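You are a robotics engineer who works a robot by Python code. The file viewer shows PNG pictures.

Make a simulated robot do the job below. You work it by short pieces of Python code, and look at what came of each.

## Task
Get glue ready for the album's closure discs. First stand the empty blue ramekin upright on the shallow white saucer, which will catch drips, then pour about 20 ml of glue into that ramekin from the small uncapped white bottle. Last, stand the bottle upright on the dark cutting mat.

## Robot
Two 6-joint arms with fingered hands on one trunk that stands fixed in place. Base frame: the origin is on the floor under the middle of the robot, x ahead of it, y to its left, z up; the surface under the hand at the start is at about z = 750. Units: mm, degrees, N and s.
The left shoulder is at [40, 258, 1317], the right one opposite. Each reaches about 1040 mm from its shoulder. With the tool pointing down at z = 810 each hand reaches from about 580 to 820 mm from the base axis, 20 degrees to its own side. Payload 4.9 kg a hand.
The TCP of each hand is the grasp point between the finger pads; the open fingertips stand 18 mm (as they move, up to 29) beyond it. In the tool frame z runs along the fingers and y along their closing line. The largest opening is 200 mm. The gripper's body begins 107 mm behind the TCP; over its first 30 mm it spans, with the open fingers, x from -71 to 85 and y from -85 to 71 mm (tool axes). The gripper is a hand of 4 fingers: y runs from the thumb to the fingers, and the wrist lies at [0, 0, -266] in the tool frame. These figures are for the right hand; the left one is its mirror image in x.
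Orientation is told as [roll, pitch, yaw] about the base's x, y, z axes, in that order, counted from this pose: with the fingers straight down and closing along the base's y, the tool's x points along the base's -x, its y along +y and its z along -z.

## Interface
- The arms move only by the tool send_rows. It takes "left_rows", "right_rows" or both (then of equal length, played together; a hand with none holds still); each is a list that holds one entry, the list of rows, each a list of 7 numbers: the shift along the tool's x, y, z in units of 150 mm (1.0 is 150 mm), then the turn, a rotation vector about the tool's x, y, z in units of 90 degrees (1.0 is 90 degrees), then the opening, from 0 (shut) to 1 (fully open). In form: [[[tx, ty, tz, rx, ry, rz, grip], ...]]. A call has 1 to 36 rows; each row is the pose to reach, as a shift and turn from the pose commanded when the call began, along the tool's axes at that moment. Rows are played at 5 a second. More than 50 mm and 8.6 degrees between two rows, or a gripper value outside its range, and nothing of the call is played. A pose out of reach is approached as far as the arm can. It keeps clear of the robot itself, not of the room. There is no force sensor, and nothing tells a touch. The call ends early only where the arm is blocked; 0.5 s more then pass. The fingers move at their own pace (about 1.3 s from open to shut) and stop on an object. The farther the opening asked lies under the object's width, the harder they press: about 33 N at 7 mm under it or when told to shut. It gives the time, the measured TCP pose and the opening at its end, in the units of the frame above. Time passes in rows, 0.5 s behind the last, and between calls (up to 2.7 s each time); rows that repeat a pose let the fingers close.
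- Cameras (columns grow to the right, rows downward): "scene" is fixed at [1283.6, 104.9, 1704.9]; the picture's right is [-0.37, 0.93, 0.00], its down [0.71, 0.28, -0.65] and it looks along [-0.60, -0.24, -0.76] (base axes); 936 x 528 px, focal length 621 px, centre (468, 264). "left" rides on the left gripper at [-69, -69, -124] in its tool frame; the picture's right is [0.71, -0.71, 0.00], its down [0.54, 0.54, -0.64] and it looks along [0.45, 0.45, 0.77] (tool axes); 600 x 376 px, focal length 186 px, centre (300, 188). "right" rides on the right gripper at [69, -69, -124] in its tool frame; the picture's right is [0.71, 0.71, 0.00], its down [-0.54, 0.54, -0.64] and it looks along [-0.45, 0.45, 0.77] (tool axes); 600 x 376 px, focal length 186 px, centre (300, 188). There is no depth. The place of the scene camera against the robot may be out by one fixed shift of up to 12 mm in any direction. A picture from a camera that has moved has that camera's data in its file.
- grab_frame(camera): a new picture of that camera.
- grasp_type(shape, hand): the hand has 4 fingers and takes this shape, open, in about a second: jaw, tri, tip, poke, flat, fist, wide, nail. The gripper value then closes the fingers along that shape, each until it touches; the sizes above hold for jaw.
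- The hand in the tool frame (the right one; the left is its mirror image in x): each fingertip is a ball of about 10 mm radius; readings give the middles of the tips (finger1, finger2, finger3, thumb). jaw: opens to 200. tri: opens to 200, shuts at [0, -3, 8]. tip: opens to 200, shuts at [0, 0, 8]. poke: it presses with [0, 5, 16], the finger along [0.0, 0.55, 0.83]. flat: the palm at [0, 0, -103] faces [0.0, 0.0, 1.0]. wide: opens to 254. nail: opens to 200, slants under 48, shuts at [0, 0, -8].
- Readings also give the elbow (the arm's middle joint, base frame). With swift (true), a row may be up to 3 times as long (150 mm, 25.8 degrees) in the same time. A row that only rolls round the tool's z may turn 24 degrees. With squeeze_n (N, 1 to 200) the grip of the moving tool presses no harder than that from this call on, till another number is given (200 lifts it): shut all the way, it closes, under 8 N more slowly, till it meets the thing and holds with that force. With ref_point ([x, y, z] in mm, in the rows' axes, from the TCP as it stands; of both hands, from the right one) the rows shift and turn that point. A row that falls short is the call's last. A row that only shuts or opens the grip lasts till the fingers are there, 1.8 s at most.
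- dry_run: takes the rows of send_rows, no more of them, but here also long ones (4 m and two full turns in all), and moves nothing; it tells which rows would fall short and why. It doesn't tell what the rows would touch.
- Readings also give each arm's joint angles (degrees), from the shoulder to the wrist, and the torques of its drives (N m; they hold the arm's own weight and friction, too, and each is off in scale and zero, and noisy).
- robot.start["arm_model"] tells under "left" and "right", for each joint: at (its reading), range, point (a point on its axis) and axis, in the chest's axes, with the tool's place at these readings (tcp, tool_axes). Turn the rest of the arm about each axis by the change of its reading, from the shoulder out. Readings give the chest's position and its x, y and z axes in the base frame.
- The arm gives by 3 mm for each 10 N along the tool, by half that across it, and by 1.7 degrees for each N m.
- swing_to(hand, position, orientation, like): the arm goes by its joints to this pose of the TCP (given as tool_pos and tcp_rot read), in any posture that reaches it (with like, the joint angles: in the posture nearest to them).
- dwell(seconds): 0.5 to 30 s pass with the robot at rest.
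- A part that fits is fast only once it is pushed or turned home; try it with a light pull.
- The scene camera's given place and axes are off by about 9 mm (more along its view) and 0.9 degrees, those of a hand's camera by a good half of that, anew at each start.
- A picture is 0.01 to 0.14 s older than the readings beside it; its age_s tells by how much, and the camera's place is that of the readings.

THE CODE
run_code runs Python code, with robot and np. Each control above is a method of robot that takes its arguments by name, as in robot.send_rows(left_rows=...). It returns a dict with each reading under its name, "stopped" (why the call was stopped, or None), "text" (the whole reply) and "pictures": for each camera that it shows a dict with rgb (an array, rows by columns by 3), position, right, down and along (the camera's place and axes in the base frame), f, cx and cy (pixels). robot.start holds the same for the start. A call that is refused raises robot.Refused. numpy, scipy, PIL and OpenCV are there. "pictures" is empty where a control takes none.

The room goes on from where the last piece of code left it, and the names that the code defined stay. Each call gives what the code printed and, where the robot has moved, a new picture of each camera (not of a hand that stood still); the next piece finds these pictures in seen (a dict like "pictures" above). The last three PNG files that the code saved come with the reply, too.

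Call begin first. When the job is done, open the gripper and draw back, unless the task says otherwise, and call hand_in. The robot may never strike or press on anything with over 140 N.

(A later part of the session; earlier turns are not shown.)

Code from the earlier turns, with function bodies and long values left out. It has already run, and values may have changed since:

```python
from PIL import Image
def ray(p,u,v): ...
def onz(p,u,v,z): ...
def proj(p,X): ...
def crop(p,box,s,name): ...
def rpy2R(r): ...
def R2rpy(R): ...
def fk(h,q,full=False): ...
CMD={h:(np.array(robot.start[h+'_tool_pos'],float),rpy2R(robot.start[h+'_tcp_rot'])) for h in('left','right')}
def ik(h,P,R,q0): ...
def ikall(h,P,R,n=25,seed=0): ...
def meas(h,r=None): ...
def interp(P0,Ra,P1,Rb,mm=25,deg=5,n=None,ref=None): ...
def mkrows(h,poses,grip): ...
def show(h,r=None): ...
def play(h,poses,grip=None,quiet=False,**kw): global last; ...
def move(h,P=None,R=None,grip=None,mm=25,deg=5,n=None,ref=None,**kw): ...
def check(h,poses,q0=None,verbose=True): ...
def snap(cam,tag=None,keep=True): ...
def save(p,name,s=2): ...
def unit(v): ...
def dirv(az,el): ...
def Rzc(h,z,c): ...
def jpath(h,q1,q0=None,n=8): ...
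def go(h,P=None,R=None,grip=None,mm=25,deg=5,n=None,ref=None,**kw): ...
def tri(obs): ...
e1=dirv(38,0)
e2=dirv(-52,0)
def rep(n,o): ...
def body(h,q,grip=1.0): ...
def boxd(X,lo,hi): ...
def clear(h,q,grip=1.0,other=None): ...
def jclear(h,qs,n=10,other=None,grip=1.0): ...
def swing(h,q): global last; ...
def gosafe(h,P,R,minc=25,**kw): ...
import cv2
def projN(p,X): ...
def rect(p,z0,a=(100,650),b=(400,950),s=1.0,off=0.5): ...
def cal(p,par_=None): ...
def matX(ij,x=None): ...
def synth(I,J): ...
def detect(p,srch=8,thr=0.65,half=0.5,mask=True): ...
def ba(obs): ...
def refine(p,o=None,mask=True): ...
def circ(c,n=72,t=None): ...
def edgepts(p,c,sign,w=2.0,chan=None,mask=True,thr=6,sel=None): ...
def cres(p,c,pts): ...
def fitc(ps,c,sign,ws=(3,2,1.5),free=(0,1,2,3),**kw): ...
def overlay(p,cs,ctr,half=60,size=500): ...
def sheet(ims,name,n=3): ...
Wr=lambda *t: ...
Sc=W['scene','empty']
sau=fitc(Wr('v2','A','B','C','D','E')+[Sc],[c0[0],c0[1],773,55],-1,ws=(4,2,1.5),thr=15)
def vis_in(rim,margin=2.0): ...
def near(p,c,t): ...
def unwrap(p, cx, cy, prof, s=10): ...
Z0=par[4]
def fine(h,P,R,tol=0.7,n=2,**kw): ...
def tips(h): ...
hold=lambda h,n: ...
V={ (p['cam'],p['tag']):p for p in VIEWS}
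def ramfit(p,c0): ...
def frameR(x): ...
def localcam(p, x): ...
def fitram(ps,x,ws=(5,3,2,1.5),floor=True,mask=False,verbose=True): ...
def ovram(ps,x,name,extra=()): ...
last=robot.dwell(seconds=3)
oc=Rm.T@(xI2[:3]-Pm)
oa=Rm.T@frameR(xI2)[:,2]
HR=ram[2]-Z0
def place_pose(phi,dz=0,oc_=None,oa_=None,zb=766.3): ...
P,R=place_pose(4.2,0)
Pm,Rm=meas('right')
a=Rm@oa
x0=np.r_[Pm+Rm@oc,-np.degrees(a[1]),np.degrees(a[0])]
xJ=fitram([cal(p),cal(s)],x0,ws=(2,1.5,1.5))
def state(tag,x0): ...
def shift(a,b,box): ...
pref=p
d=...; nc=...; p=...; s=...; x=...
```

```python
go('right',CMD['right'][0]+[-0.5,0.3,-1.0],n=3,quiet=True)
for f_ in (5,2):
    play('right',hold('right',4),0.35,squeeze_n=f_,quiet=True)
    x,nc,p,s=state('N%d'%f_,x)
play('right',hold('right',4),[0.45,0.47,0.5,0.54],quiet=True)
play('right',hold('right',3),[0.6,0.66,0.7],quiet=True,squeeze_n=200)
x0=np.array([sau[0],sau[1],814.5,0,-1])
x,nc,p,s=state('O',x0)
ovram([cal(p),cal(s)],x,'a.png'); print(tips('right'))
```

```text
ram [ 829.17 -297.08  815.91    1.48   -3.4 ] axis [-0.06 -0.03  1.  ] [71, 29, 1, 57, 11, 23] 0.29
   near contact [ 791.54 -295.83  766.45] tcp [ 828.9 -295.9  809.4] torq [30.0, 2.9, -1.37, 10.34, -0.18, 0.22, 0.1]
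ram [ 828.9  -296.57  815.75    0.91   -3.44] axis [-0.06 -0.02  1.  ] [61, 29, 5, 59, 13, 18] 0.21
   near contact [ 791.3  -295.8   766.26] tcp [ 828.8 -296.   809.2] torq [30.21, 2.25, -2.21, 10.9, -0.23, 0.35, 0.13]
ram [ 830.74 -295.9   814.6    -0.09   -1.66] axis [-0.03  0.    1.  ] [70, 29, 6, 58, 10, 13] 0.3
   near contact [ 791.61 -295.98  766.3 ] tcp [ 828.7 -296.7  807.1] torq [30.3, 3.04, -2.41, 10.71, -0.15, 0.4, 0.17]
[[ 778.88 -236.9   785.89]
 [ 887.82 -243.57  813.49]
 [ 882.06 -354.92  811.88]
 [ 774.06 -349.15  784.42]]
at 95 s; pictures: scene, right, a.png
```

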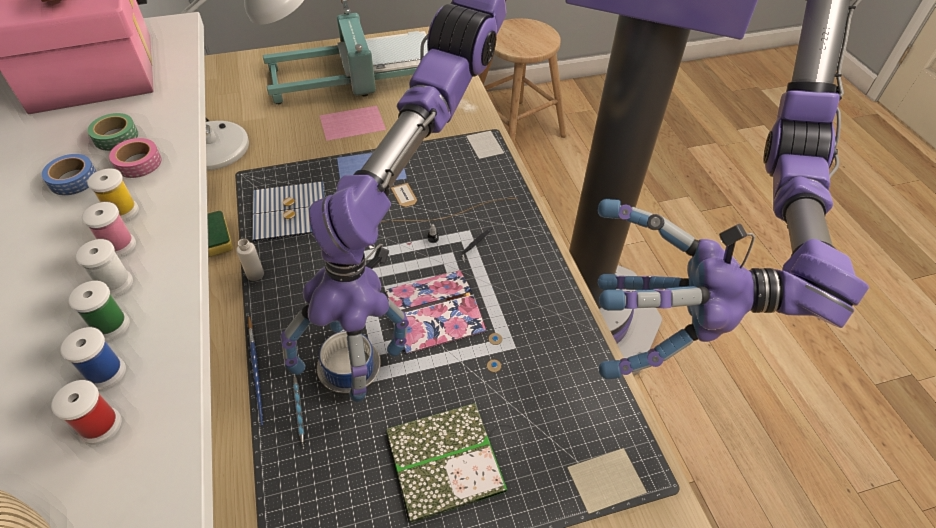

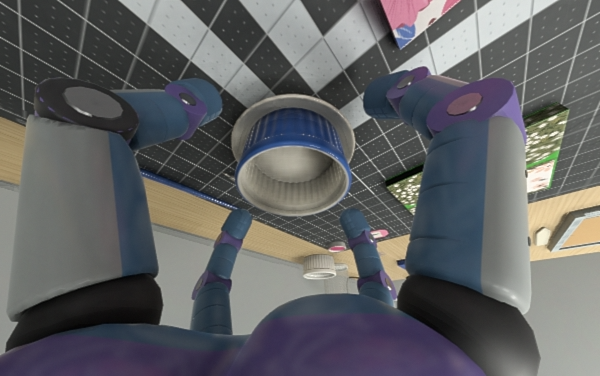

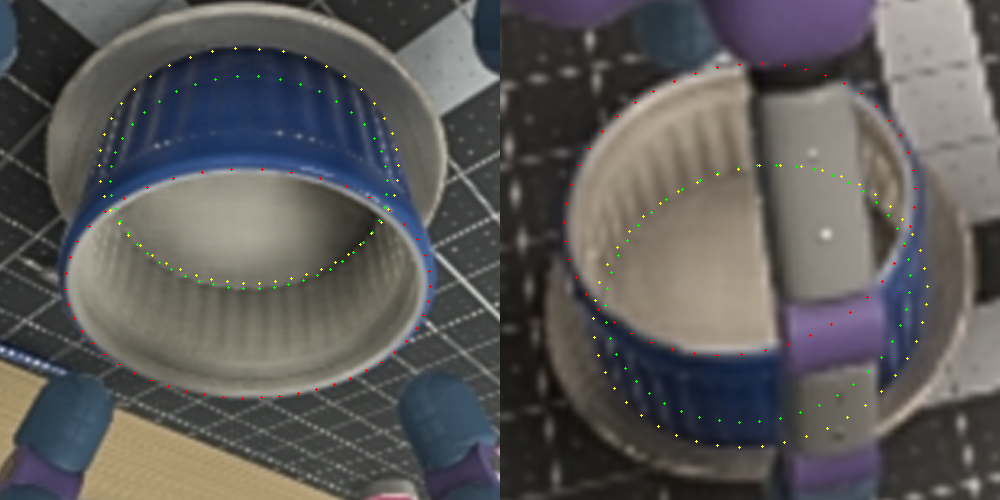

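```python
go('right',CMD['right'][0]+[0,0,70],mm=10)
pa=snap('right','P1')
gosafe('right',[800,-310,900],Rzc('right',dirv(0,-62),dirv(95,0)))
pb=snap('right','P2')
gosafe('right',[790,-320,900],Rzc('right',dirv(0,-45),dirv(20,0)+[0,0,1]))
pc=snap('right','P3')
gosafe('right',[690,-420,925],Rzc('right',dirv(-25,-35),dirv(65,0)*0.8+[0,0,1]))
s=snap('scene','P')
PV=[refine(pa),refine(pb),refine(pc),cal(s)]
xR=fitram(PV,x,ws=(2,1.5,1.5),mask=True)
ovram(PV,xR,'a.png')
```

```text
worst 0.0 maxstep 3.1 min [ 56.   3.   0.  27.  27. -97. -21.] max [ 57.   3.   0.  39.  32. -84. -15.] end [ 56.   3.   0.  39.  32. -97. -15.] elbow [ 366. -279. 1133.]
right t 97.3 pos [ 829.6 -296.9  877. ] rpy [10.7, -9.2, -48.8] err [ 1.46 -0.79 -0.44] [-0.12 -0.22  0.1 ] w 137.6 q [55.5, 3.3, 0.0, 39.4, 32.4, -97.2, -15.1] stop None
{'shelf': 89, 'brack': 89, 'cab': 191, 'lamp': 215, 'table': 93, 'other': 250}
worst 0.0 maxstep 5.2 min [ 37.   4.   0.  42.  34. -99. -10.] max [ 54.   6.   0.  72.  38. -97.  68.] end [ 37.   6.   0.  72.  35. -97.  68.] elbow [ 288. -295. 1039.]
right t 101.0 pos [ 800.5 -310.3  899.3] rpy [22.0, 17.7, -127.2] err [ 0.5 -0.3 -0.7] [-0.07  0.04 -0.1 ] w 137.6 q [36.7, 5.5, 0.0, 71.8, 34.7, -96.8, 68.3] stop None
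{'shelf': 125, 'brack': 105, 'cab': 194, 'lamp': 195, 'table': 83, 'other': 251}
worst 0.0 maxstep 4.7 min [ 23.   6.   0.  73.  30. -96.  72.] max [ 36.   9.   0.  86.  38. -75. 141.] end [ 23.   8.   0.  86.  30. -75. 141.] elbow [ 215. -311.  990.]
right t 104.9 pos [ 790.6 -319.   901.3] rpy [-27.4, 37.3, 139.5] err [0.6 1.  1.3] [ 0.1  -0.07 -0.05] w 137.6 q [23.2, 8.1, 0.0, 85.7, 29.6, -75.4, 141.6] stop None
{'shelf': 190, 'brack': 93, 'cab': 233, 'lamp': 183, 'table': 87, 'other': 277}
worst 0.0 maxstep 4.2 min [  6.   9.   0.  90.   9. -76. 142.] max [ 20.  14.   0. 106.  26. -74. 142.] end [  6.  14.   0. 106.   9. -74. 142.] elbow [ 112. -346.  960.]
right t 106.6 pos [ 688.  -420.4  926. ] rpy [-0.9, 55.2, 153.8] err [-2.  -0.4  1. ] [-0.13 -0.17 -0.07] w 137.6 q [6.0, 13.7, 0.0, 106.1, 8.7, -74.0, 141.9] stop None
ram [ 830.72 -296.17  814.4     0.12   -1.7 ] axis [-0.03 -0.    1.  ] [70, 28, 9, 72, 32, 20, 72, 44, 71, 15, 26] 0.2
at 107 s; pictures: scene, right, a.png
```

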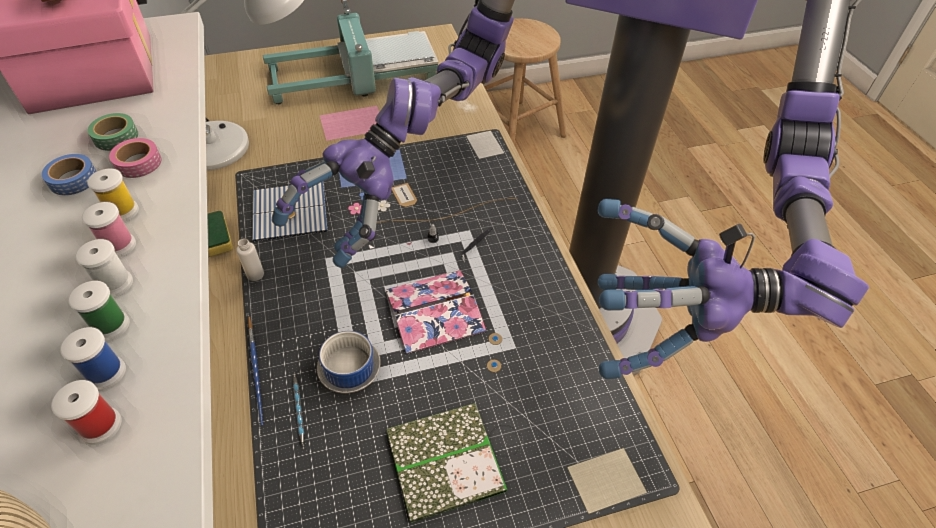

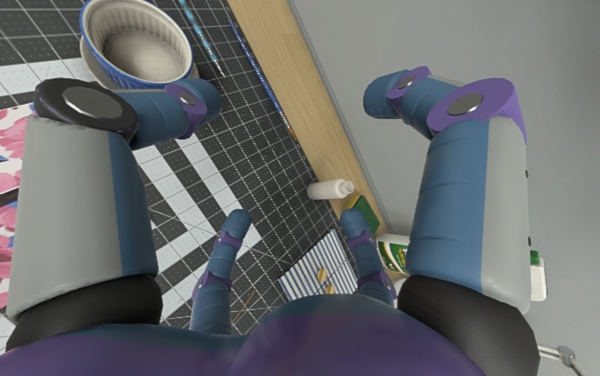

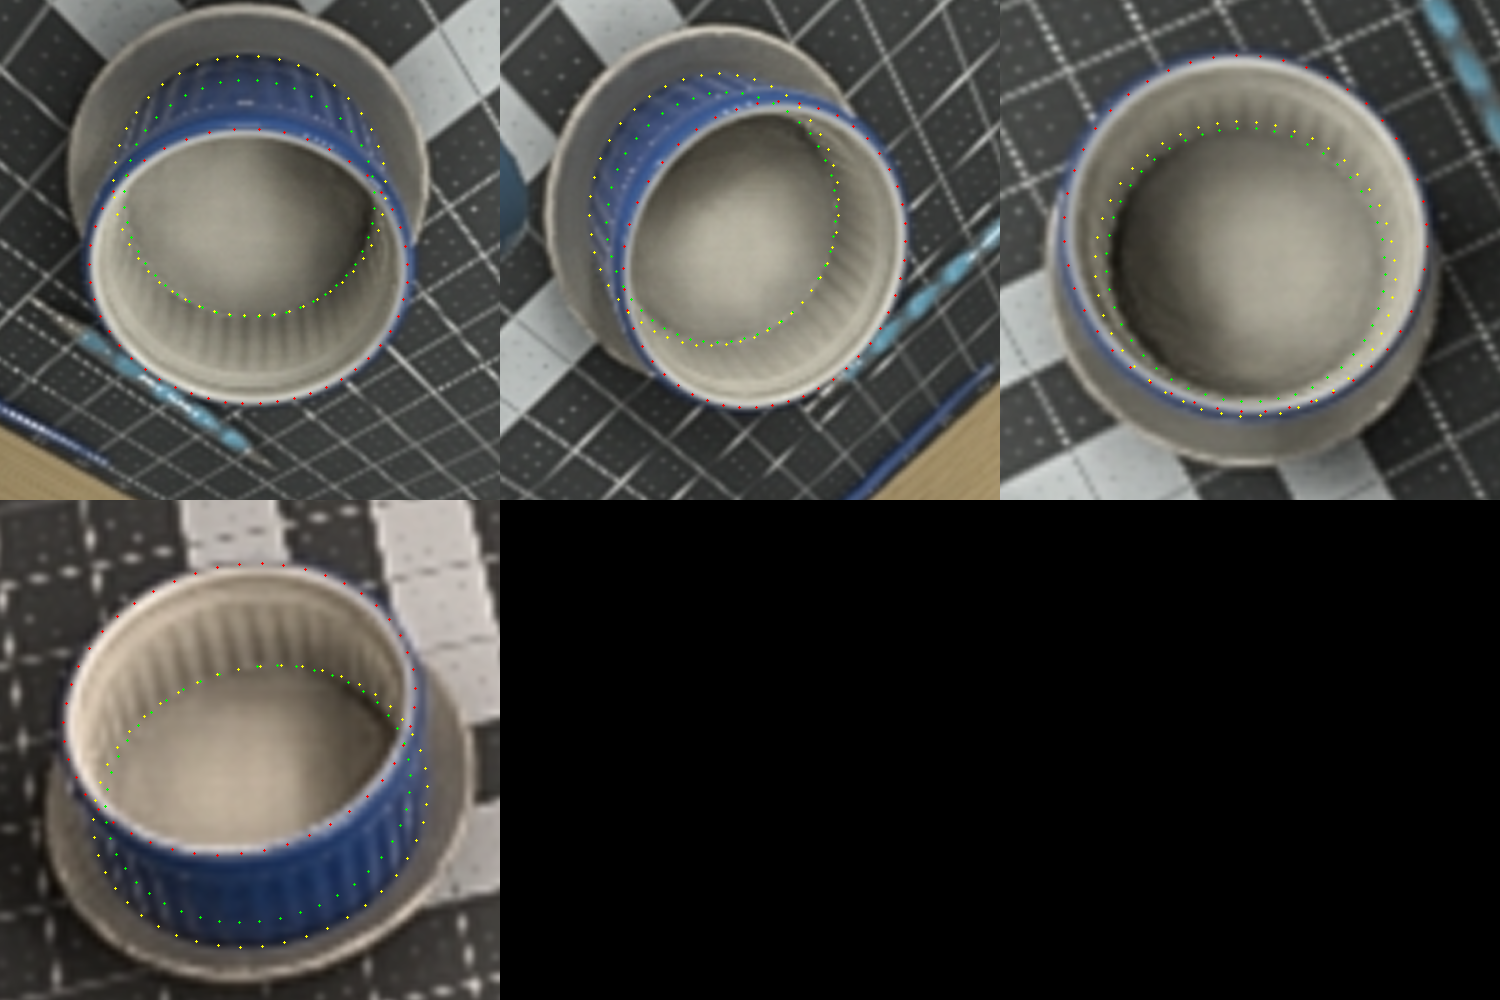

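```python
sRef=s
B0=np.array([711.6,-576.2,847.0])
qn=np.array(last['right_joint angles'])
def show_ik(n,P,R,q0,g=.3):
    q,e=ik('right',P,R,q0); print(n,P.round(),q.round(),round(e,2),'W',(P-266*R[:,2]).round(),clear('right',q,g)); return q
Rlook=Rzc('right',dirv(-25,-88),dirv(25,0)); Plook=np.r_[B0[:2],950]-Rlook@[69,-69,-124]
q=show_ik('look',Plook,Rlook,[30,25,0,80,50,-120,130])
Rb=Rzc('right',dirv(-25,-86),dirv(40,0)); Pb=np.r_[B0[:2],806]-8*Rb[:,2]
q=show_ik('grasp',Pb,Rb,[50,25,0,35,30,-90,130])
q=show_ik('above',Pb+[0,0,60],Rb,q)
for az in (20,28):
  q=np.array([40,10,0,60,40,-100,130.])
  for th in (30,50,70,80,90,100):
    z=dirv(az,-90+th); R=Rzc('right',z,dirv(az,th)); mouth=np.r_[xR[:2]+12*dirv(az,0)[:2],880]
    q=show_ik('az%d th%d'%(az,th),mouth+33*z,R,q,.2)
```

```text
look [ 627. -619.  824.] [  36.   34.    0.   54.   64. -113.  128.] 0.0 W [ 619. -615. 1090.] {'shelf': 111, 'brack': 121, 'cab': 52, 'lamp': -2, 'table': 55}
grasp [ 711. -576.  814.] [ 53.  25.   0.  30.  44. -98. 103.] 0.0 W [ 694. -568. 1079.] {'shelf': 96, 'brack': 32, 'cab': 61, 'lamp': 82, 'table': 44}
above [ 711. -576.  874.] [  52.   26.    0.   41.   52. -111.  111.] 0.0 W [ 694. -568. 1139.] {'shelf': 36, 'brack': 32, 'cab': 2, 'lamp': 72, 'table': 104}
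az20 th30 [ 858. -286.  851.] [ 47.   6.   0.  46.  39. -78. 130.] 0.0 W [ 733. -332. 1082.] {'shelf': 126, 'brack': 77, 'cab': 200, 'lamp': 211, 'table': 74}
az20 th50 [ 866. -283.  859.] [ 35.   9.   0.  59.  48. -58. 117.] 0.0 W [ 674. -353. 1030.] {'shelf': 180, 'brack': 101, 'cab': 214, 'lamp': 191, 'table': 78}
az20 th70 [ 871. -281.  869.] [ 28.  10.   0.  59.  71. -35.  86.] 0.0 W [ 636. -367.  960.] {'shelf': 239, 'brack': 136, 'cab': 261, 'lamp': 184, 'table': 86}
az20 th80 [ 873. -281.  874.] [ 28.  10.   0.  54. 100. -30.  55.] 0.0 W [ 626. -371.  920.] {'shelf': 252, 'brack': 141, 'cab': 292, 'lamp': 187, 'table': 76}
az20 th90 [ 873. -281.  880.] [ 30.  10.   0.  45. 134. -36.  24.] 0.0 W [ 623. -372.  880.] {'shelf': 269, 'brack': 150, 'cab': 322, 'lamp': 192, 'table': 54}
az20 th100 [ 873. -281.  886.] [ 37.   9.   0.  27. 160. -53.   6.] 0.0 W [ 626. -371.  840.] {'shelf': 287, 'brack': 163, 'cab': 330, 'lamp': 194, 'table': 14}
az28 th30 [ 856. -283.  851.] [ 49.   7.   0.  43.  45. -79. 121.] 0.0 W [ 738. -345. 1082.] {'shelf': 119, 'brack': 63, 'cab': 189, 'lamp': 205, 'table': 74}
az28 th50 [ 864. -279.  859.] [ 37.  11.   0.  55.  58. -62. 107.] 0.0 W [ 684. -374. 1030.] {'shelf': 170, 'brack': 79, 'cab': 197, 'lamp': 179, 'table': 78}
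az28 th70 [ 869. -276.  869.] [ 31.  12.   0.  53.  84. -44.  76.] 0.0 W [ 648. -393.  960.] {'shelf': 237, 'brack': 119, 'cab': 243, 'lamp': 167, 'table': 86}
az28 th80 [ 870. -275.  874.] [ 31.  12.   0.  48. 108. -41.  52.] 0.0 W [ 639. -398.  920.] {'shelf': 249, 'brack': 133, 'cab': 275, 'lamp': 169, 'table': 76}
az28 th90 [ 870. -275.  880.] [ 34.  11.   0.  37. 134. -48.  29.] 0.0 W [ 636. -400.  880.] {'shelf': 265, 'brack': 140, 'cab': 309, 'lamp': 173, 'table': 55}
az28 th100 [ 870. -275.  886.] [ 46.  10.   0.  10. 158. -67.  13.] 3.21 W [ 639. -398.  840.] {'shelf': 281, 'brack': 152, 'cab': 321, 'lamp': 180, 'table': 18}
at 107 s; pictures: none, as the robot has not moved
```

```python
L2c=cal(V['left','L2']); L1c=cal(V['left','L1'])
o,d=ray(L2c,288.5,136.5); X=o+d*(1072-o@e2)/(d@e2); print('cab back low',X@e1,X@e2,X[2])
o,d=ray(L2c,311,137.5); Y=o+d*(X@e1-o@e1)/(d@e1); print('cab front low',Y@e1,Y@e2,Y[2])
rep('cab front low',[(L1c,345,6),(L2c,311,137.5)])
rep('lamp rim ctr',[(Sc,274,-2),(L2c,389,175)])
rep('lamp rim ctr',[(Sc,274,4),(L2c,389,175)])
rep('lamp top',[(L1c,447,34),(L2c,382,152)])
rep('shelf corner',[(Sc,199,13),(L2c,304.5,129)])
rep('bracket low',[(L1c,257,78),(L2c,248.5,181)])
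o,d=ray(L2c,267,137); X=o+d*(338-o@e1)/(d@e1); print('bracket top front',X@e1,X@e2,X[2])
print(onz(cal(V['right','E']),350,110,749)@e2)
```

```text
cab back low 111.20946110892064 1072.0 1268.5755904483792
cab front low 111.20946110892055 910.9929897406184 1261.946965077129
cab front low [ 640. -741. 1265.] e1 48 e2 978 [array([-1.1,  1.1]), array([ 0.6, -0.5])]
lamp rim ctr [ 266. -744. 1082.] e1 -249 e2 750 [array([ 0.5, -1.5]), array([-0.5,  0.5])]
lamp rim ctr [ 273. -738. 1079.] e1 -240 e2 749 [array([ 1.3, -4.2]), array([-1.4,  1.3])]
lamp top [ 342. -668. 1200.] e1 -141 e2 737 [array([ 0.1, -0. ]), array([-0.,  0.])]
shelf corner [ 679. -533. 1289.] e1 206 e2 838 [array([ 0.1, -0.3]), array([-0.1,  0.1])]
bracket low [ 918. -643. 1082.] e1 327 e2 1072 [array([ 0.1, -0.4]), array([-0.1,  0.3])]
bracket top front 338.0 866.5935159476035 1262.8939922073062
1110.3393482318515
at 107 s; pictures: none, as the robot has not moved
```

```python
def segd(X,a,b):
    t=np.clip((X-a)@(b-a)/((b-a)@(b-a)),0,1); return np.linalg.norm(X-a-t[:,None]*(b-a),axis=1)
def clear(h,q,grip=1.0,other=None):
    X,r_=body(h,q,grip)
    d=dict(shelf=(boxd(X,[200,830,1260],[1300,1100,1420])-r_).min(),
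       brack=(segd(X,332*e1+1072*e2+[0,0,1075],332*e1+860*e2+[0,0,1260])-r_-20).min(),
       cab=(boxd(X,[-400,900,1255],[120,1100,1650])-r_).min(),
       lamp=(boxd(X,[-320,665,1060],[-120,1000,1210])-r_).min(),
       table=(X[:,2]-r_-751).min())
    if other is not None:
        Y,r2=body('left' if h=='right' else 'right',other)
        d['other']=(np.linalg.norm(X[:,None]-Y[None],axis=2)-r_[:,None]-r2[None]).min()
    return {k:int(v) for k,v in d.items()}
def bottle_clear(h,ps,grip):
    qs,w=check(h,ps,verbose=False); m=999
    for q in qs:
        X,r_=body(h,q,grip); m=min(m,(segd(X,np.r_[B0[:2],751],B0-[0,0,10])-r_-17).min())
    return round(m)
Rlook=Rzc('right',dirv(-25,-85),dirv(0,0)); Plook=np.r_[B0[:2],965]-Rlook@[69,-69,-124]
show_ik('look',Plook,Rlook,[30,25,0,80,50,-120,150])
Pv=np.array([620,-500,880.]); Rv=Rzc('right',dirv(-25,-75),dirv(15,0))
print(bottle_clear('right',interp(*CMD['right'],Pv,Rv)+interp(Pv,Rv,Plook,Rlook),0.7),bottle_clear('right',interp(*CMD['right'],Pv,Rv)+interp(Pv,Rv,Plook,Rlook),0.4))
gosafe('right',Pv,Rv,grip=0.4)
gosafe('right',Plook,Rlook,mm=15)
p=snap('right','look'); save(p,'a.png'); q_=cal(p); print(q_['position'])
sheet([overlay(q_,[[*B0,9]],B0,25,700)],'b.png',1)
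```

```text
look [ 624. -581.  834.] [  29.   34.    0.   67.   67. -116.  160.] 0.0 W [ 603. -571. 1099.] {'shelf': 98, 'brack': 155, 'cab': 95, 'lamp': 31, 'table': 57}
7 22
{'shelf': 96, 'brack': 163, 'cab': 142, 'lamp': 66, 'table': 94, 'other': 319}
worst 0.0 maxstep 7.3 min [   7.   16.    0.   91.   16. -118.  144.] max [ 19.  32.   0. 106.  66. -80. 158.] end [  19.   32.    0.   91.   66. -118.  158.] elbow [ 174. -457. 1029.]
right t 108.9 pos [ 618.2 -500.5  879.3] rpy [-1.2, 15.1, 150.8] err [-1.8 -0.5 -0.7] [ 0.04 -0.18 -0.01] w 79.4 q [18.6, 32.5, 0.0, 91.3, 66.1, -118.1, 158.2] stop None
{'shelf': 86, 'brack': 155, 'cab': 95, 'lamp': 31, 'table': 56, 'other': 386}
worst 0.0 maxstep 4.2 min [  20.   33.    0.   67.   66. -118.  159.] max [  29.   34.    0.   88.   68. -116.  161.] end [  29.   34.    0.   67.   67. -116.  160.] elbow [ 220. -466. 1063.]
right t 110.6 pos [ 623.8 -582.1  833.8] rpy [-1.7, 4.5, 134.9] err [-0.32 -1.05  0.03] [ 0.14  0.15 -0.11] w 79.4 q [29.5, 33.9, 0.0, 66.1, 67.1, -115.9, 160.4] stop None
[ 708.59 -582.13  959.11]
at 111 s; pictures: scene, right, a.png, b.png
```

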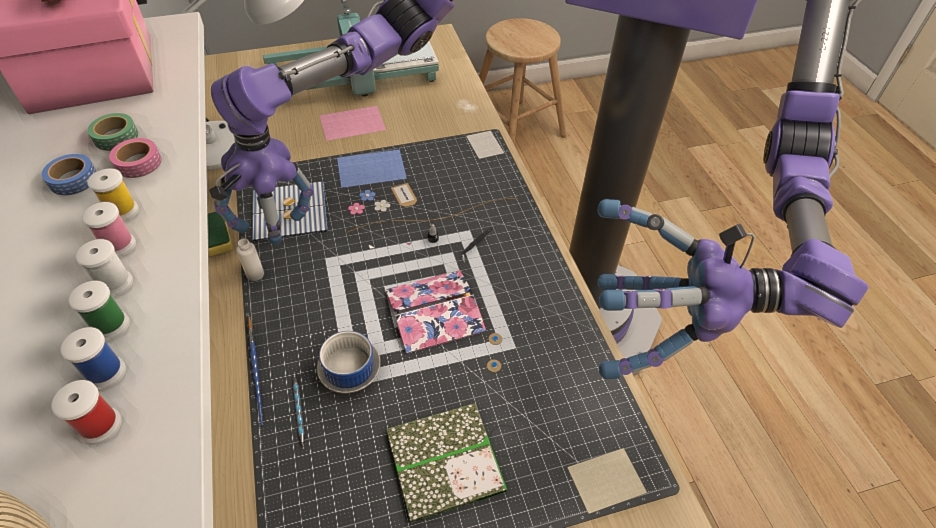

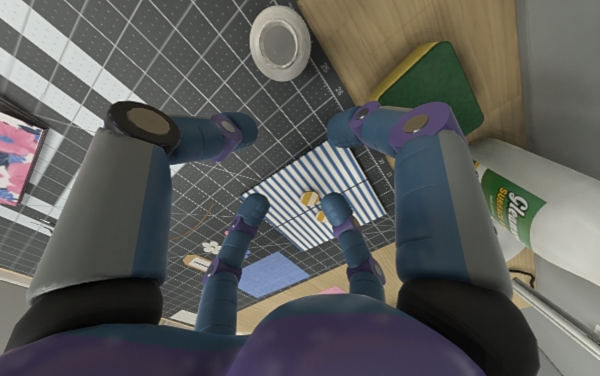

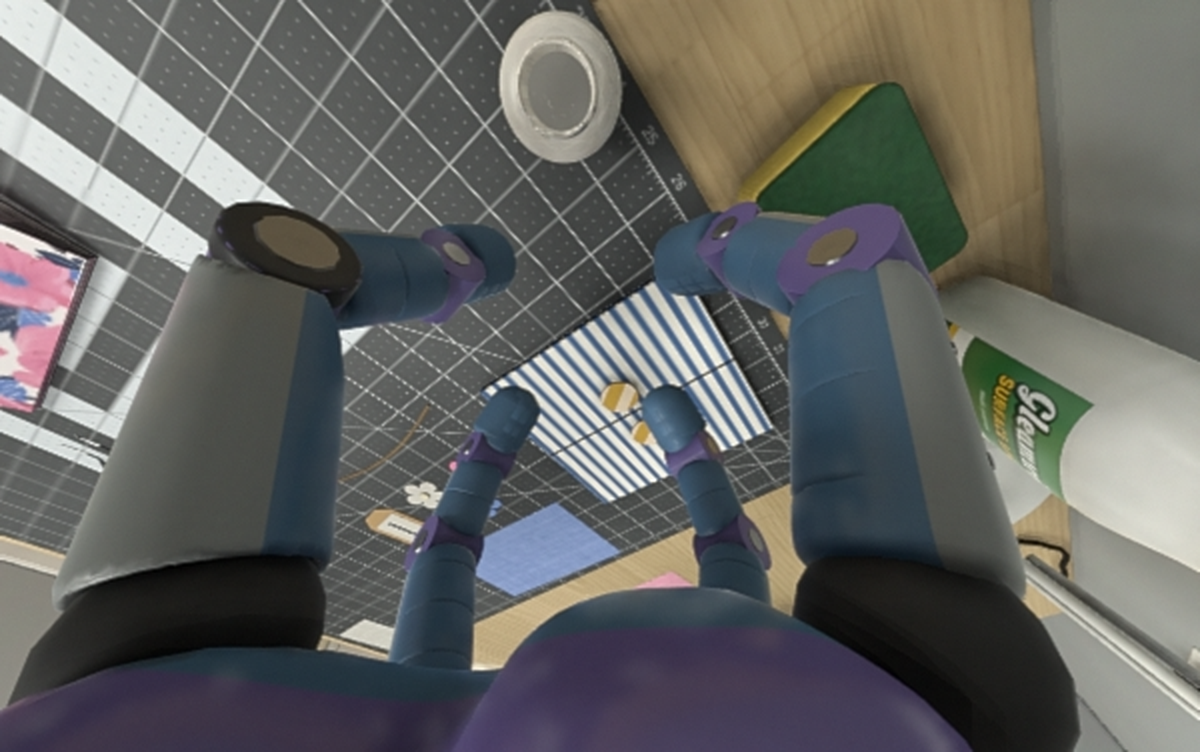

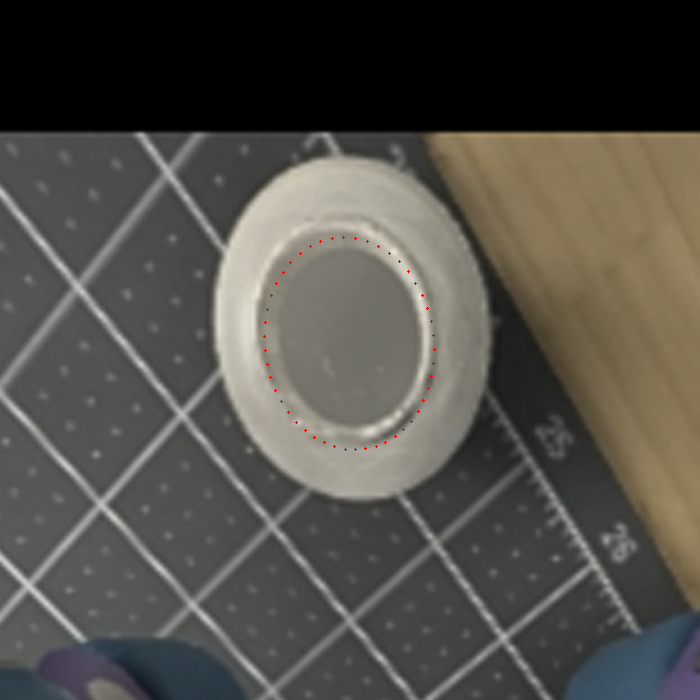

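```python
LK=[refine(p,mask=False)]
for dy in (25,45):
    go('right',Plook+[-2,dy,-5],Rlook,mm=12,quiet=True)
    LK.append(refine(snap('right','look%d'%dy),mask=False))
def enh(im):
    g=im.astype(float); return np.clip((g-70)*2.2,0,255).astype(np.uint8)
sheet([enh(overlay(q_,[],B0,16,500)) for q_ in LK],'a.png')
mouth=fitc(LK+Wr('E','A'),[*B0,8.5],1,ws=(2,1.5),thr=5,mask=False)
mo=fitc(LK+Wr('E','A','v2')+[Sc],[*B0,10],0,ws=(1.5,1.2),thr=5,mask=False)
bo=fitc(LK[:1],[*B0[:2],828,17],-1,ws=(3,1.5),thr=15,mask=False,free=(0,1,3))
sheet([overlay(q_,[mouth,mo,bo],B0,22,500) for q_ in LK],'b.png')
```

```text
[ 711.69 -575.86  847.88    8.51] n [62, 63, 61, 64, 70] mad 0.31
[ 711.27 -575.51  848.52    9.71] n [44, 51, 51, 56, 62, 55, 65] mad 0.23
[ 711.7  -576.24  828.     16.95] n [72] mad 0.09
at 112 s; pictures: scene, right, a.png, b.png
```

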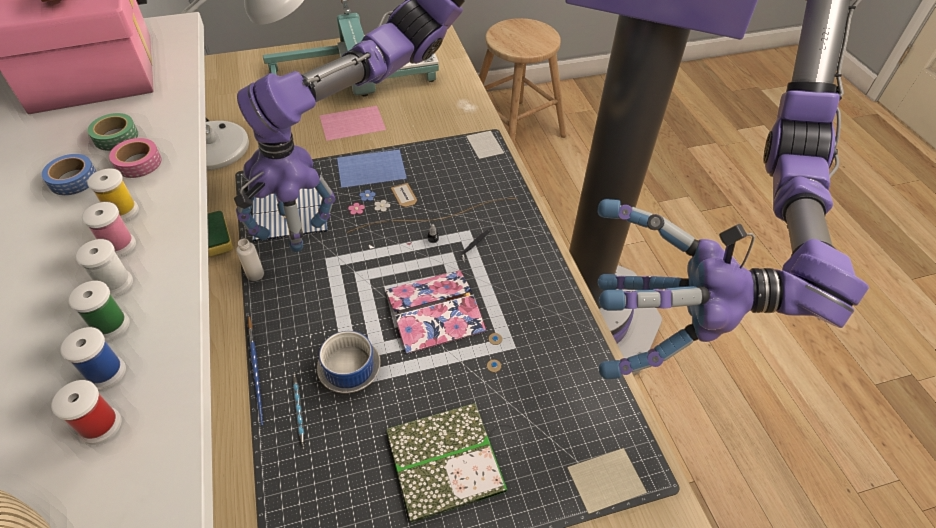

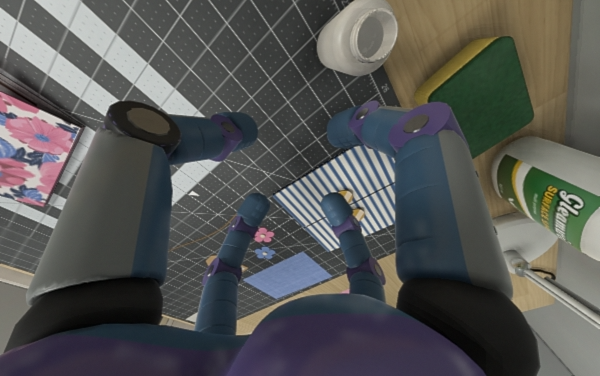

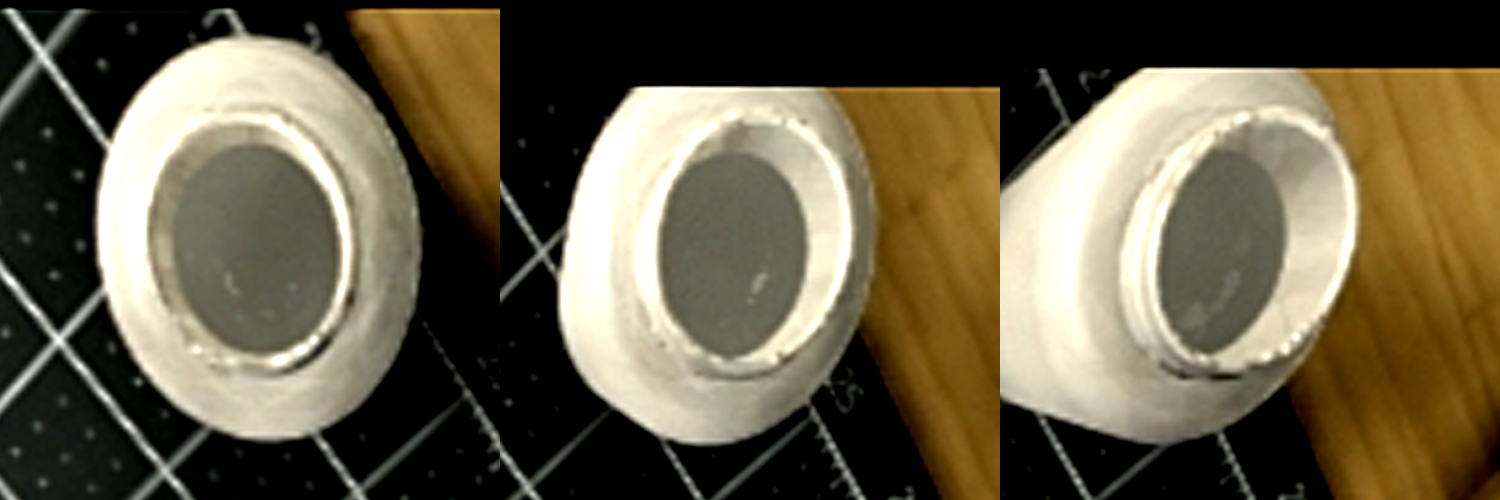

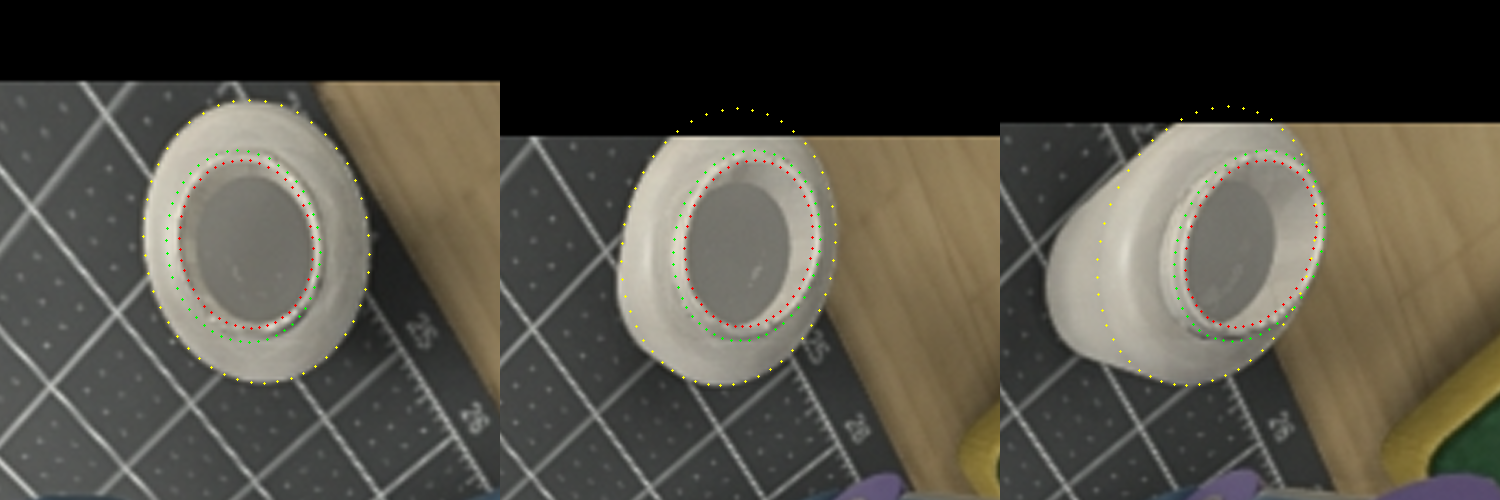

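```python
B0=np.array([711.65,-576.1,848.0])
Rb=Rzc('right',dirv(-25,-86.5),dirv(35,0)); Pb=np.r_[B0[:2],806]-8*Rb[:,2]
show_ik('grasp',Pb,Rb,[50,25,0,35,30,-90,130])
gosafe('right',[630,-540,885],Rzc('right',dirv(-25,-84),dirv(15,0)),mm=15)
ps=interp(*CMD['right'],Pb+[0,0,68],Rb); print(bottle_clear('right',ps,.4))
gosafe('right',Pb+[0,0,68],Rb,mm=15)
p=snap('right','Q'); q_=cal(p)
sheet([overlay(q_,[mouth,mo,bo],B0,40,600)],'b.png',1)
save(snap('left','Q'),'a.png')
```

```text
grasp [ 711. -576.  814.] [ 54.  25.   0.  28.  44. -98. 108.] 0.0 W [ 696. -569. 1079.] {'shelf': 100, 'brack': 82, 'cab': 113, 'lamp': 114, 'table': 38}
{'shelf': 47, 'brack': 122, 'cab': 76, 'lamp': 50, 'table': 65, 'other': 386}
worst 0.0 maxstep 2.5 min [  27.   31.    0.   73.   68. -127.  157.] max [  29.   33.    0.   76.   73. -121.  164.] end [  29.   33.    0.   76.   73. -127.  157.] elbow [ 222. -459. 1059.]
right t 113.7 pos [ 631.2 -539.7  885.4] rpy [-0.7, 6.0, 150.3] err [1.2 0.3 0.4] [ 0.15 -0.11  0.19] w 79.4 q [29.3, 32.6, 0.0, 76.1, 72.8, -126.9, 156.5] stop None
11
{'shelf': 32, 'brack': 52, 'cab': 53, 'lamp': 58, 'table': 106, 'other': 386}
worst 0.0 maxstep 8.1 min [  32.   26.    0.   41.   52. -126.  117.] max [  52.   31.    0.   71.   70. -113.  151.] end [  52.   26.    0.   41.   52. -113.  117.] elbow [ 325. -425. 1139.]
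right t 115.2 pos [ 710.7 -577.2  882.5] rpy [0.7, 3.2, 169.9] err [-0.51 -1.31  0.51] [ 0.24  0.14 -0.16] w 79.4 q [52.7, 26.6, 0.0, 40.1, 52.6, -112.9, 117.1] stop None
at 115 s; pictures: scene, right, b.png, a.png
```

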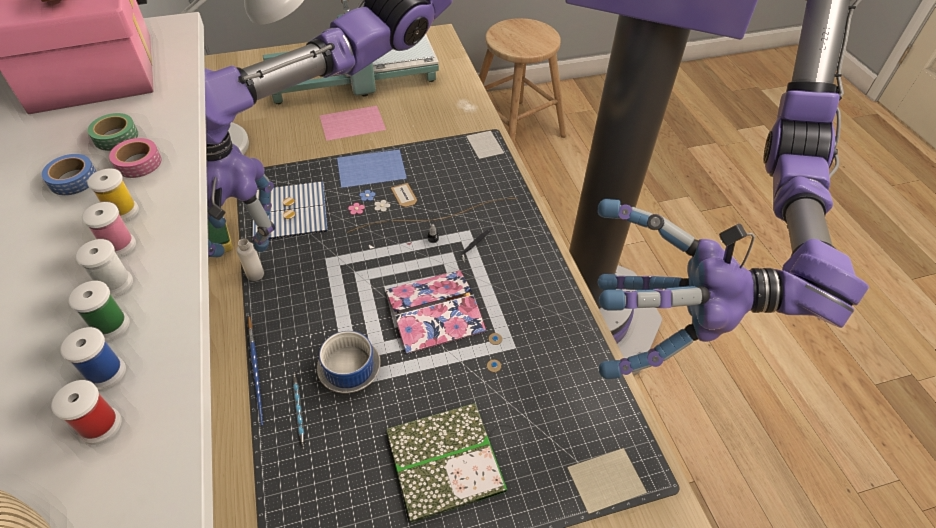

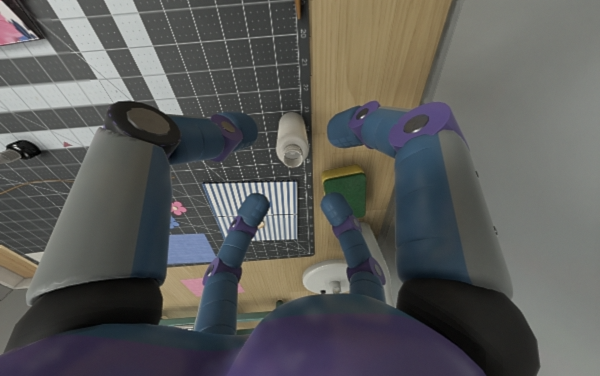

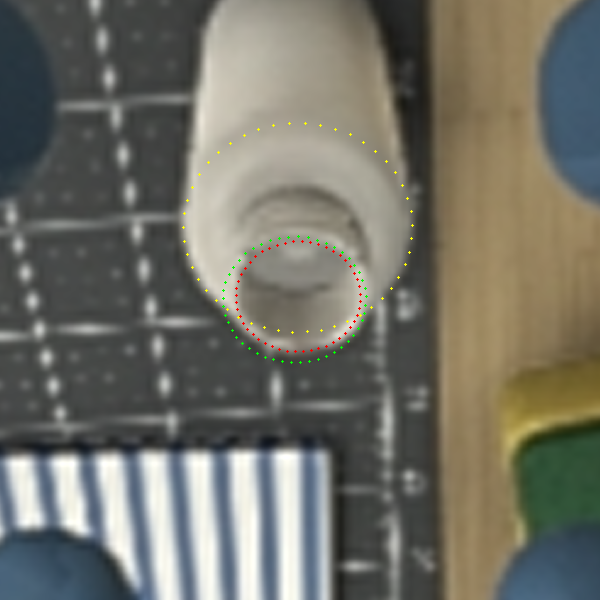

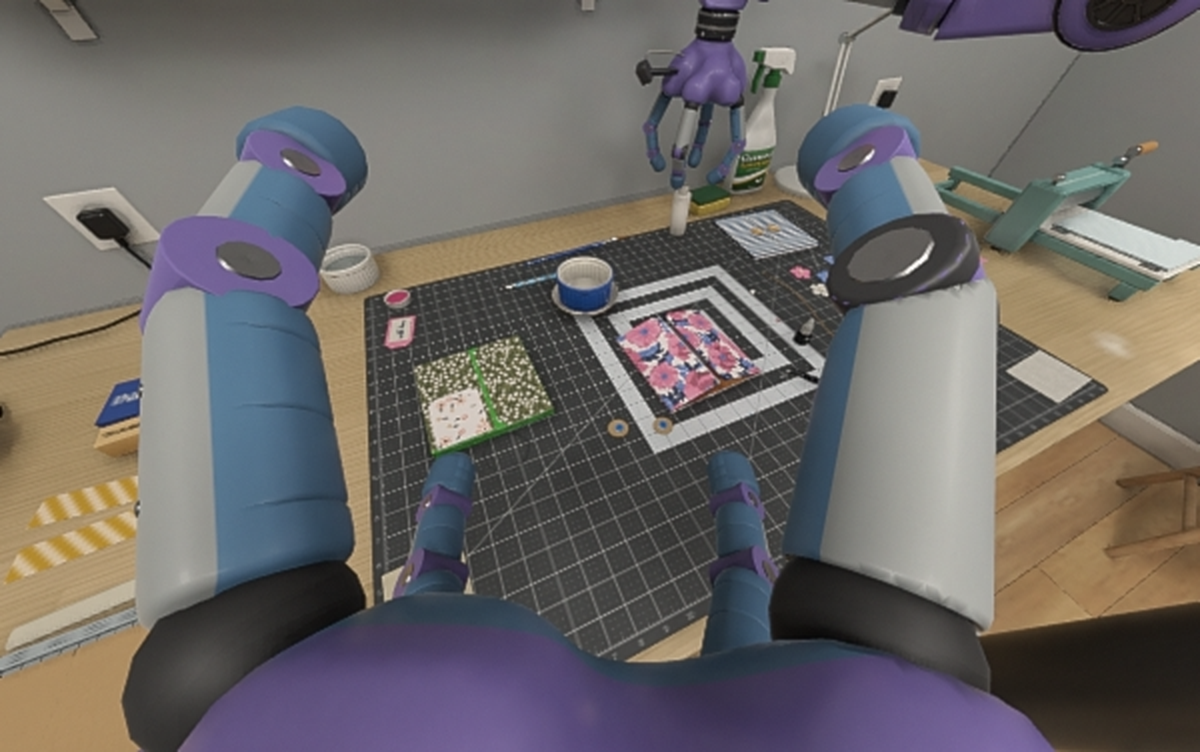

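```python
go('right',Pb+[0,0,15],Rb,mm=10)
go('right',Pb,Rb,mm=5)
fine('right',Pb,Rb)
print(tips('right').mean(0))
pB0=snap('right','B0')
play('right',hold('right',3),[0.33,0.28,0.24],quiet=True); print(last['right_fingertips'])
play('right',hold('right',5),[0.21,0.18,0.15,0.10,0.05],squeeze_n=10); print(last['right_fingertips'],tips('right'))
pB1=snap('right','B1')
sheet([overlay(cal(q_),[mouth,bo,[*B0[:2],Z0,17]],B0-[0,0,30],55,600) for q_ in (pB0,pB1)],'b.png',2)
```

```text
worst 0.0 maxstep 2.1 min [  52.   25.    0.   32.   46. -111.  110.] max [  53.   26.    0.   39.   51. -101.  116.] end [  53.   25.    0.   32.   46. -101.  110.] elbow [ 331. -417. 1142.]
right t 116.9 pos [ 711.6 -575.6  828.7] rpy [0.8, 3.4, 170.4] err [ 0.39  0.29 -0.29] [ 0.1  -0.04  0.33] w 79.4 q [53.7, 25.2, 0.0, 31.0, 45.9, -101.3, 109.7] stop None
worst 0.0 maxstep 1.4 min [  54.   25.    0.   28.   44. -100.  108.] max [ 54.  25.   0.  30.  45. -98. 109.] end [ 54.  25.   0.  28.  44. -98. 108.] elbow [ 335. -415. 1147.]
right t 117.8 pos [ 711.5 -575.1  812.6] rpy [0.9, 3.4, 170.4] err [ 0.29  0.79 -1.39] [ 0.01 -0.02  0.33] w 79.4 q [54.7, 24.8, 0.0, 27.2, 43.6, -97.4, 107.4] stop None
fine [ 709.9 -575.4  814.4] [-1.31  0.49  0.41] [ 0.22  0.04 -0.26]
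[ 710.28 -575.69  806.61]
[[35.3, 0.2, 8.9], [0.7, 35.9, 8.2], [-35.0, -0.2, 8.9], [-0.2, -33.9, 8.3]]
right t 123.4 pos [ 709.7 -575.6  814.5] rpy [0.8, 3.3, 169.8] err [-0.96 -0.2   0.14] [ 0.28  0.07 -0.22] w 35.8 q [54.2, 24.8, 0.0, 28.1, 44.0, -98.0, 108.3] stop None
[[23.0, -1.2, 5.7], [0.1, 22.8, 6.2], [-23.2, -1.1, 6.5], [-0.2, -22.7, 5.9]] [[ 732.82 -578.62  810.12]
 [ 706.08 -598.2   808.63]
 [ 687.45 -570.57  806.66]
 [ 713.86 -553.37  808.28]]
at 123 s; pictures: scene, right, b.png
```

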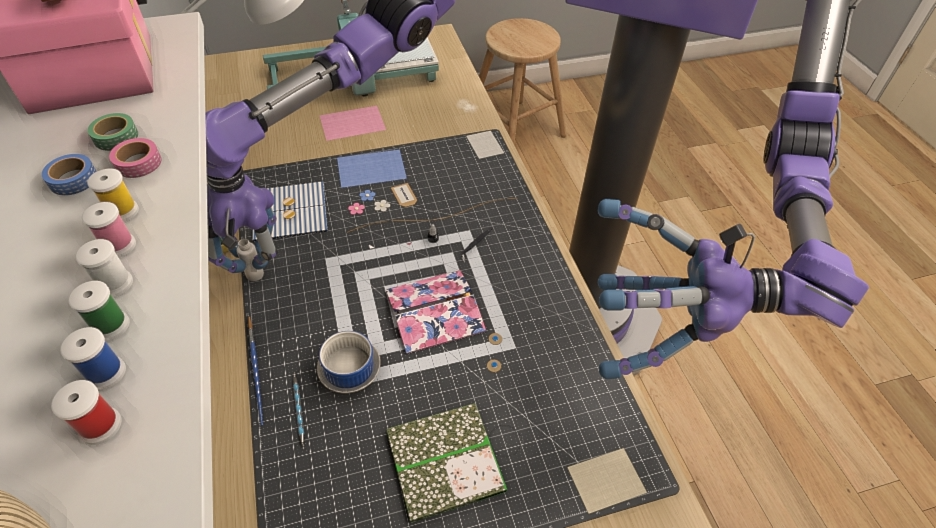

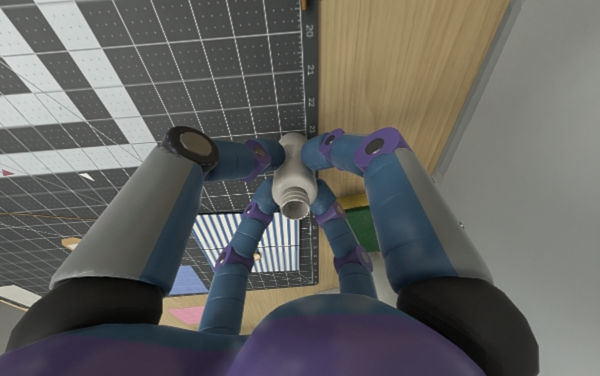

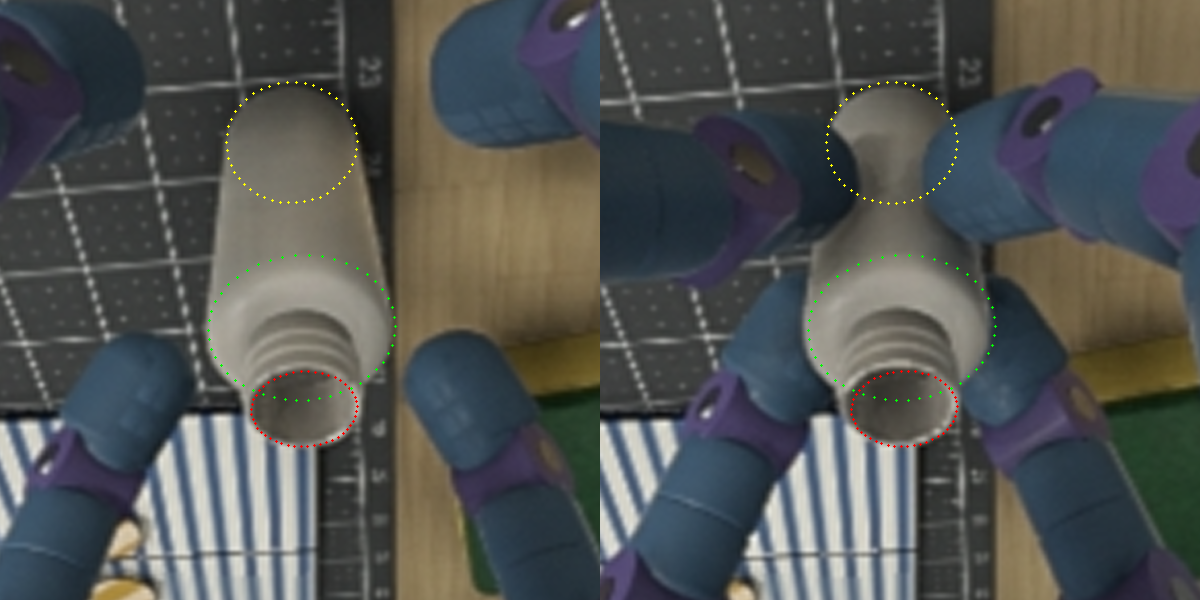

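```python
Pm,Rm=meas('right'); bm_t=Rm.T@(B0-Pm); ba_t=Rm.T@np.array([0,0,1.]); print(bm_t,ba_t)
go('right',CMD['right'][0]+[0,0,10],mm=3,quiet=True)
go('right',CMD['right'][0]+[0,10,30],mm=8,quiet=True)
pB2=snap('right','B2')
Rv=Rzc('right',[0,0,-1],dirv(28,0))
gosafe('right',[700,-450,865],Rv,mm=12)
pB3=snap('right','B3'); sB3=snap('scene','B3'); print(last['right_fingertips'])
a=Image.fromarray(np.hstack([q_['rgb'][115:235,245:345] for q_ in (pB1,pB2,pB3)]).astype(np.uint8)); a.resize((a.width*5,a.height*5),Image.LANCZOS).save('a.png')
```

```text
[  3.93   0.61 -33.32] [ 0.06  0.01 -1.  ]
{'shelf': 54, 'brack': 53, 'cab': 92, 'lamp': 116, 'table': 82, 'other': 386}
worst 0.0 maxstep 3.0 min [  44.   18.    0.   42.   51. -126.  119.] max [  50.   25.    0.   56.   58. -111.  141.] end [  44.   18.    0.   56.   58. -126.  141.] elbow [ 311. -373. 1085.]
right t 128.3 pos [ 699.3 -449.6  865. ] rpy [-0.2, -0.1, 162.9] err [-0.7  0.4  0. ] [ 0.22  0.04 -0.1 ] w 36.0 q [44.1, 18.0, 0.0, 56.1, 58.0, -126.5, 141.7] stop None
[[23.0, -1.2, 5.7], [0.3, 23.1, 5.1], [-23.2, -1.1, 6.5], [-0.2, -22.7, 5.9]]
at 128 s; pictures: scene, right, a.png
```

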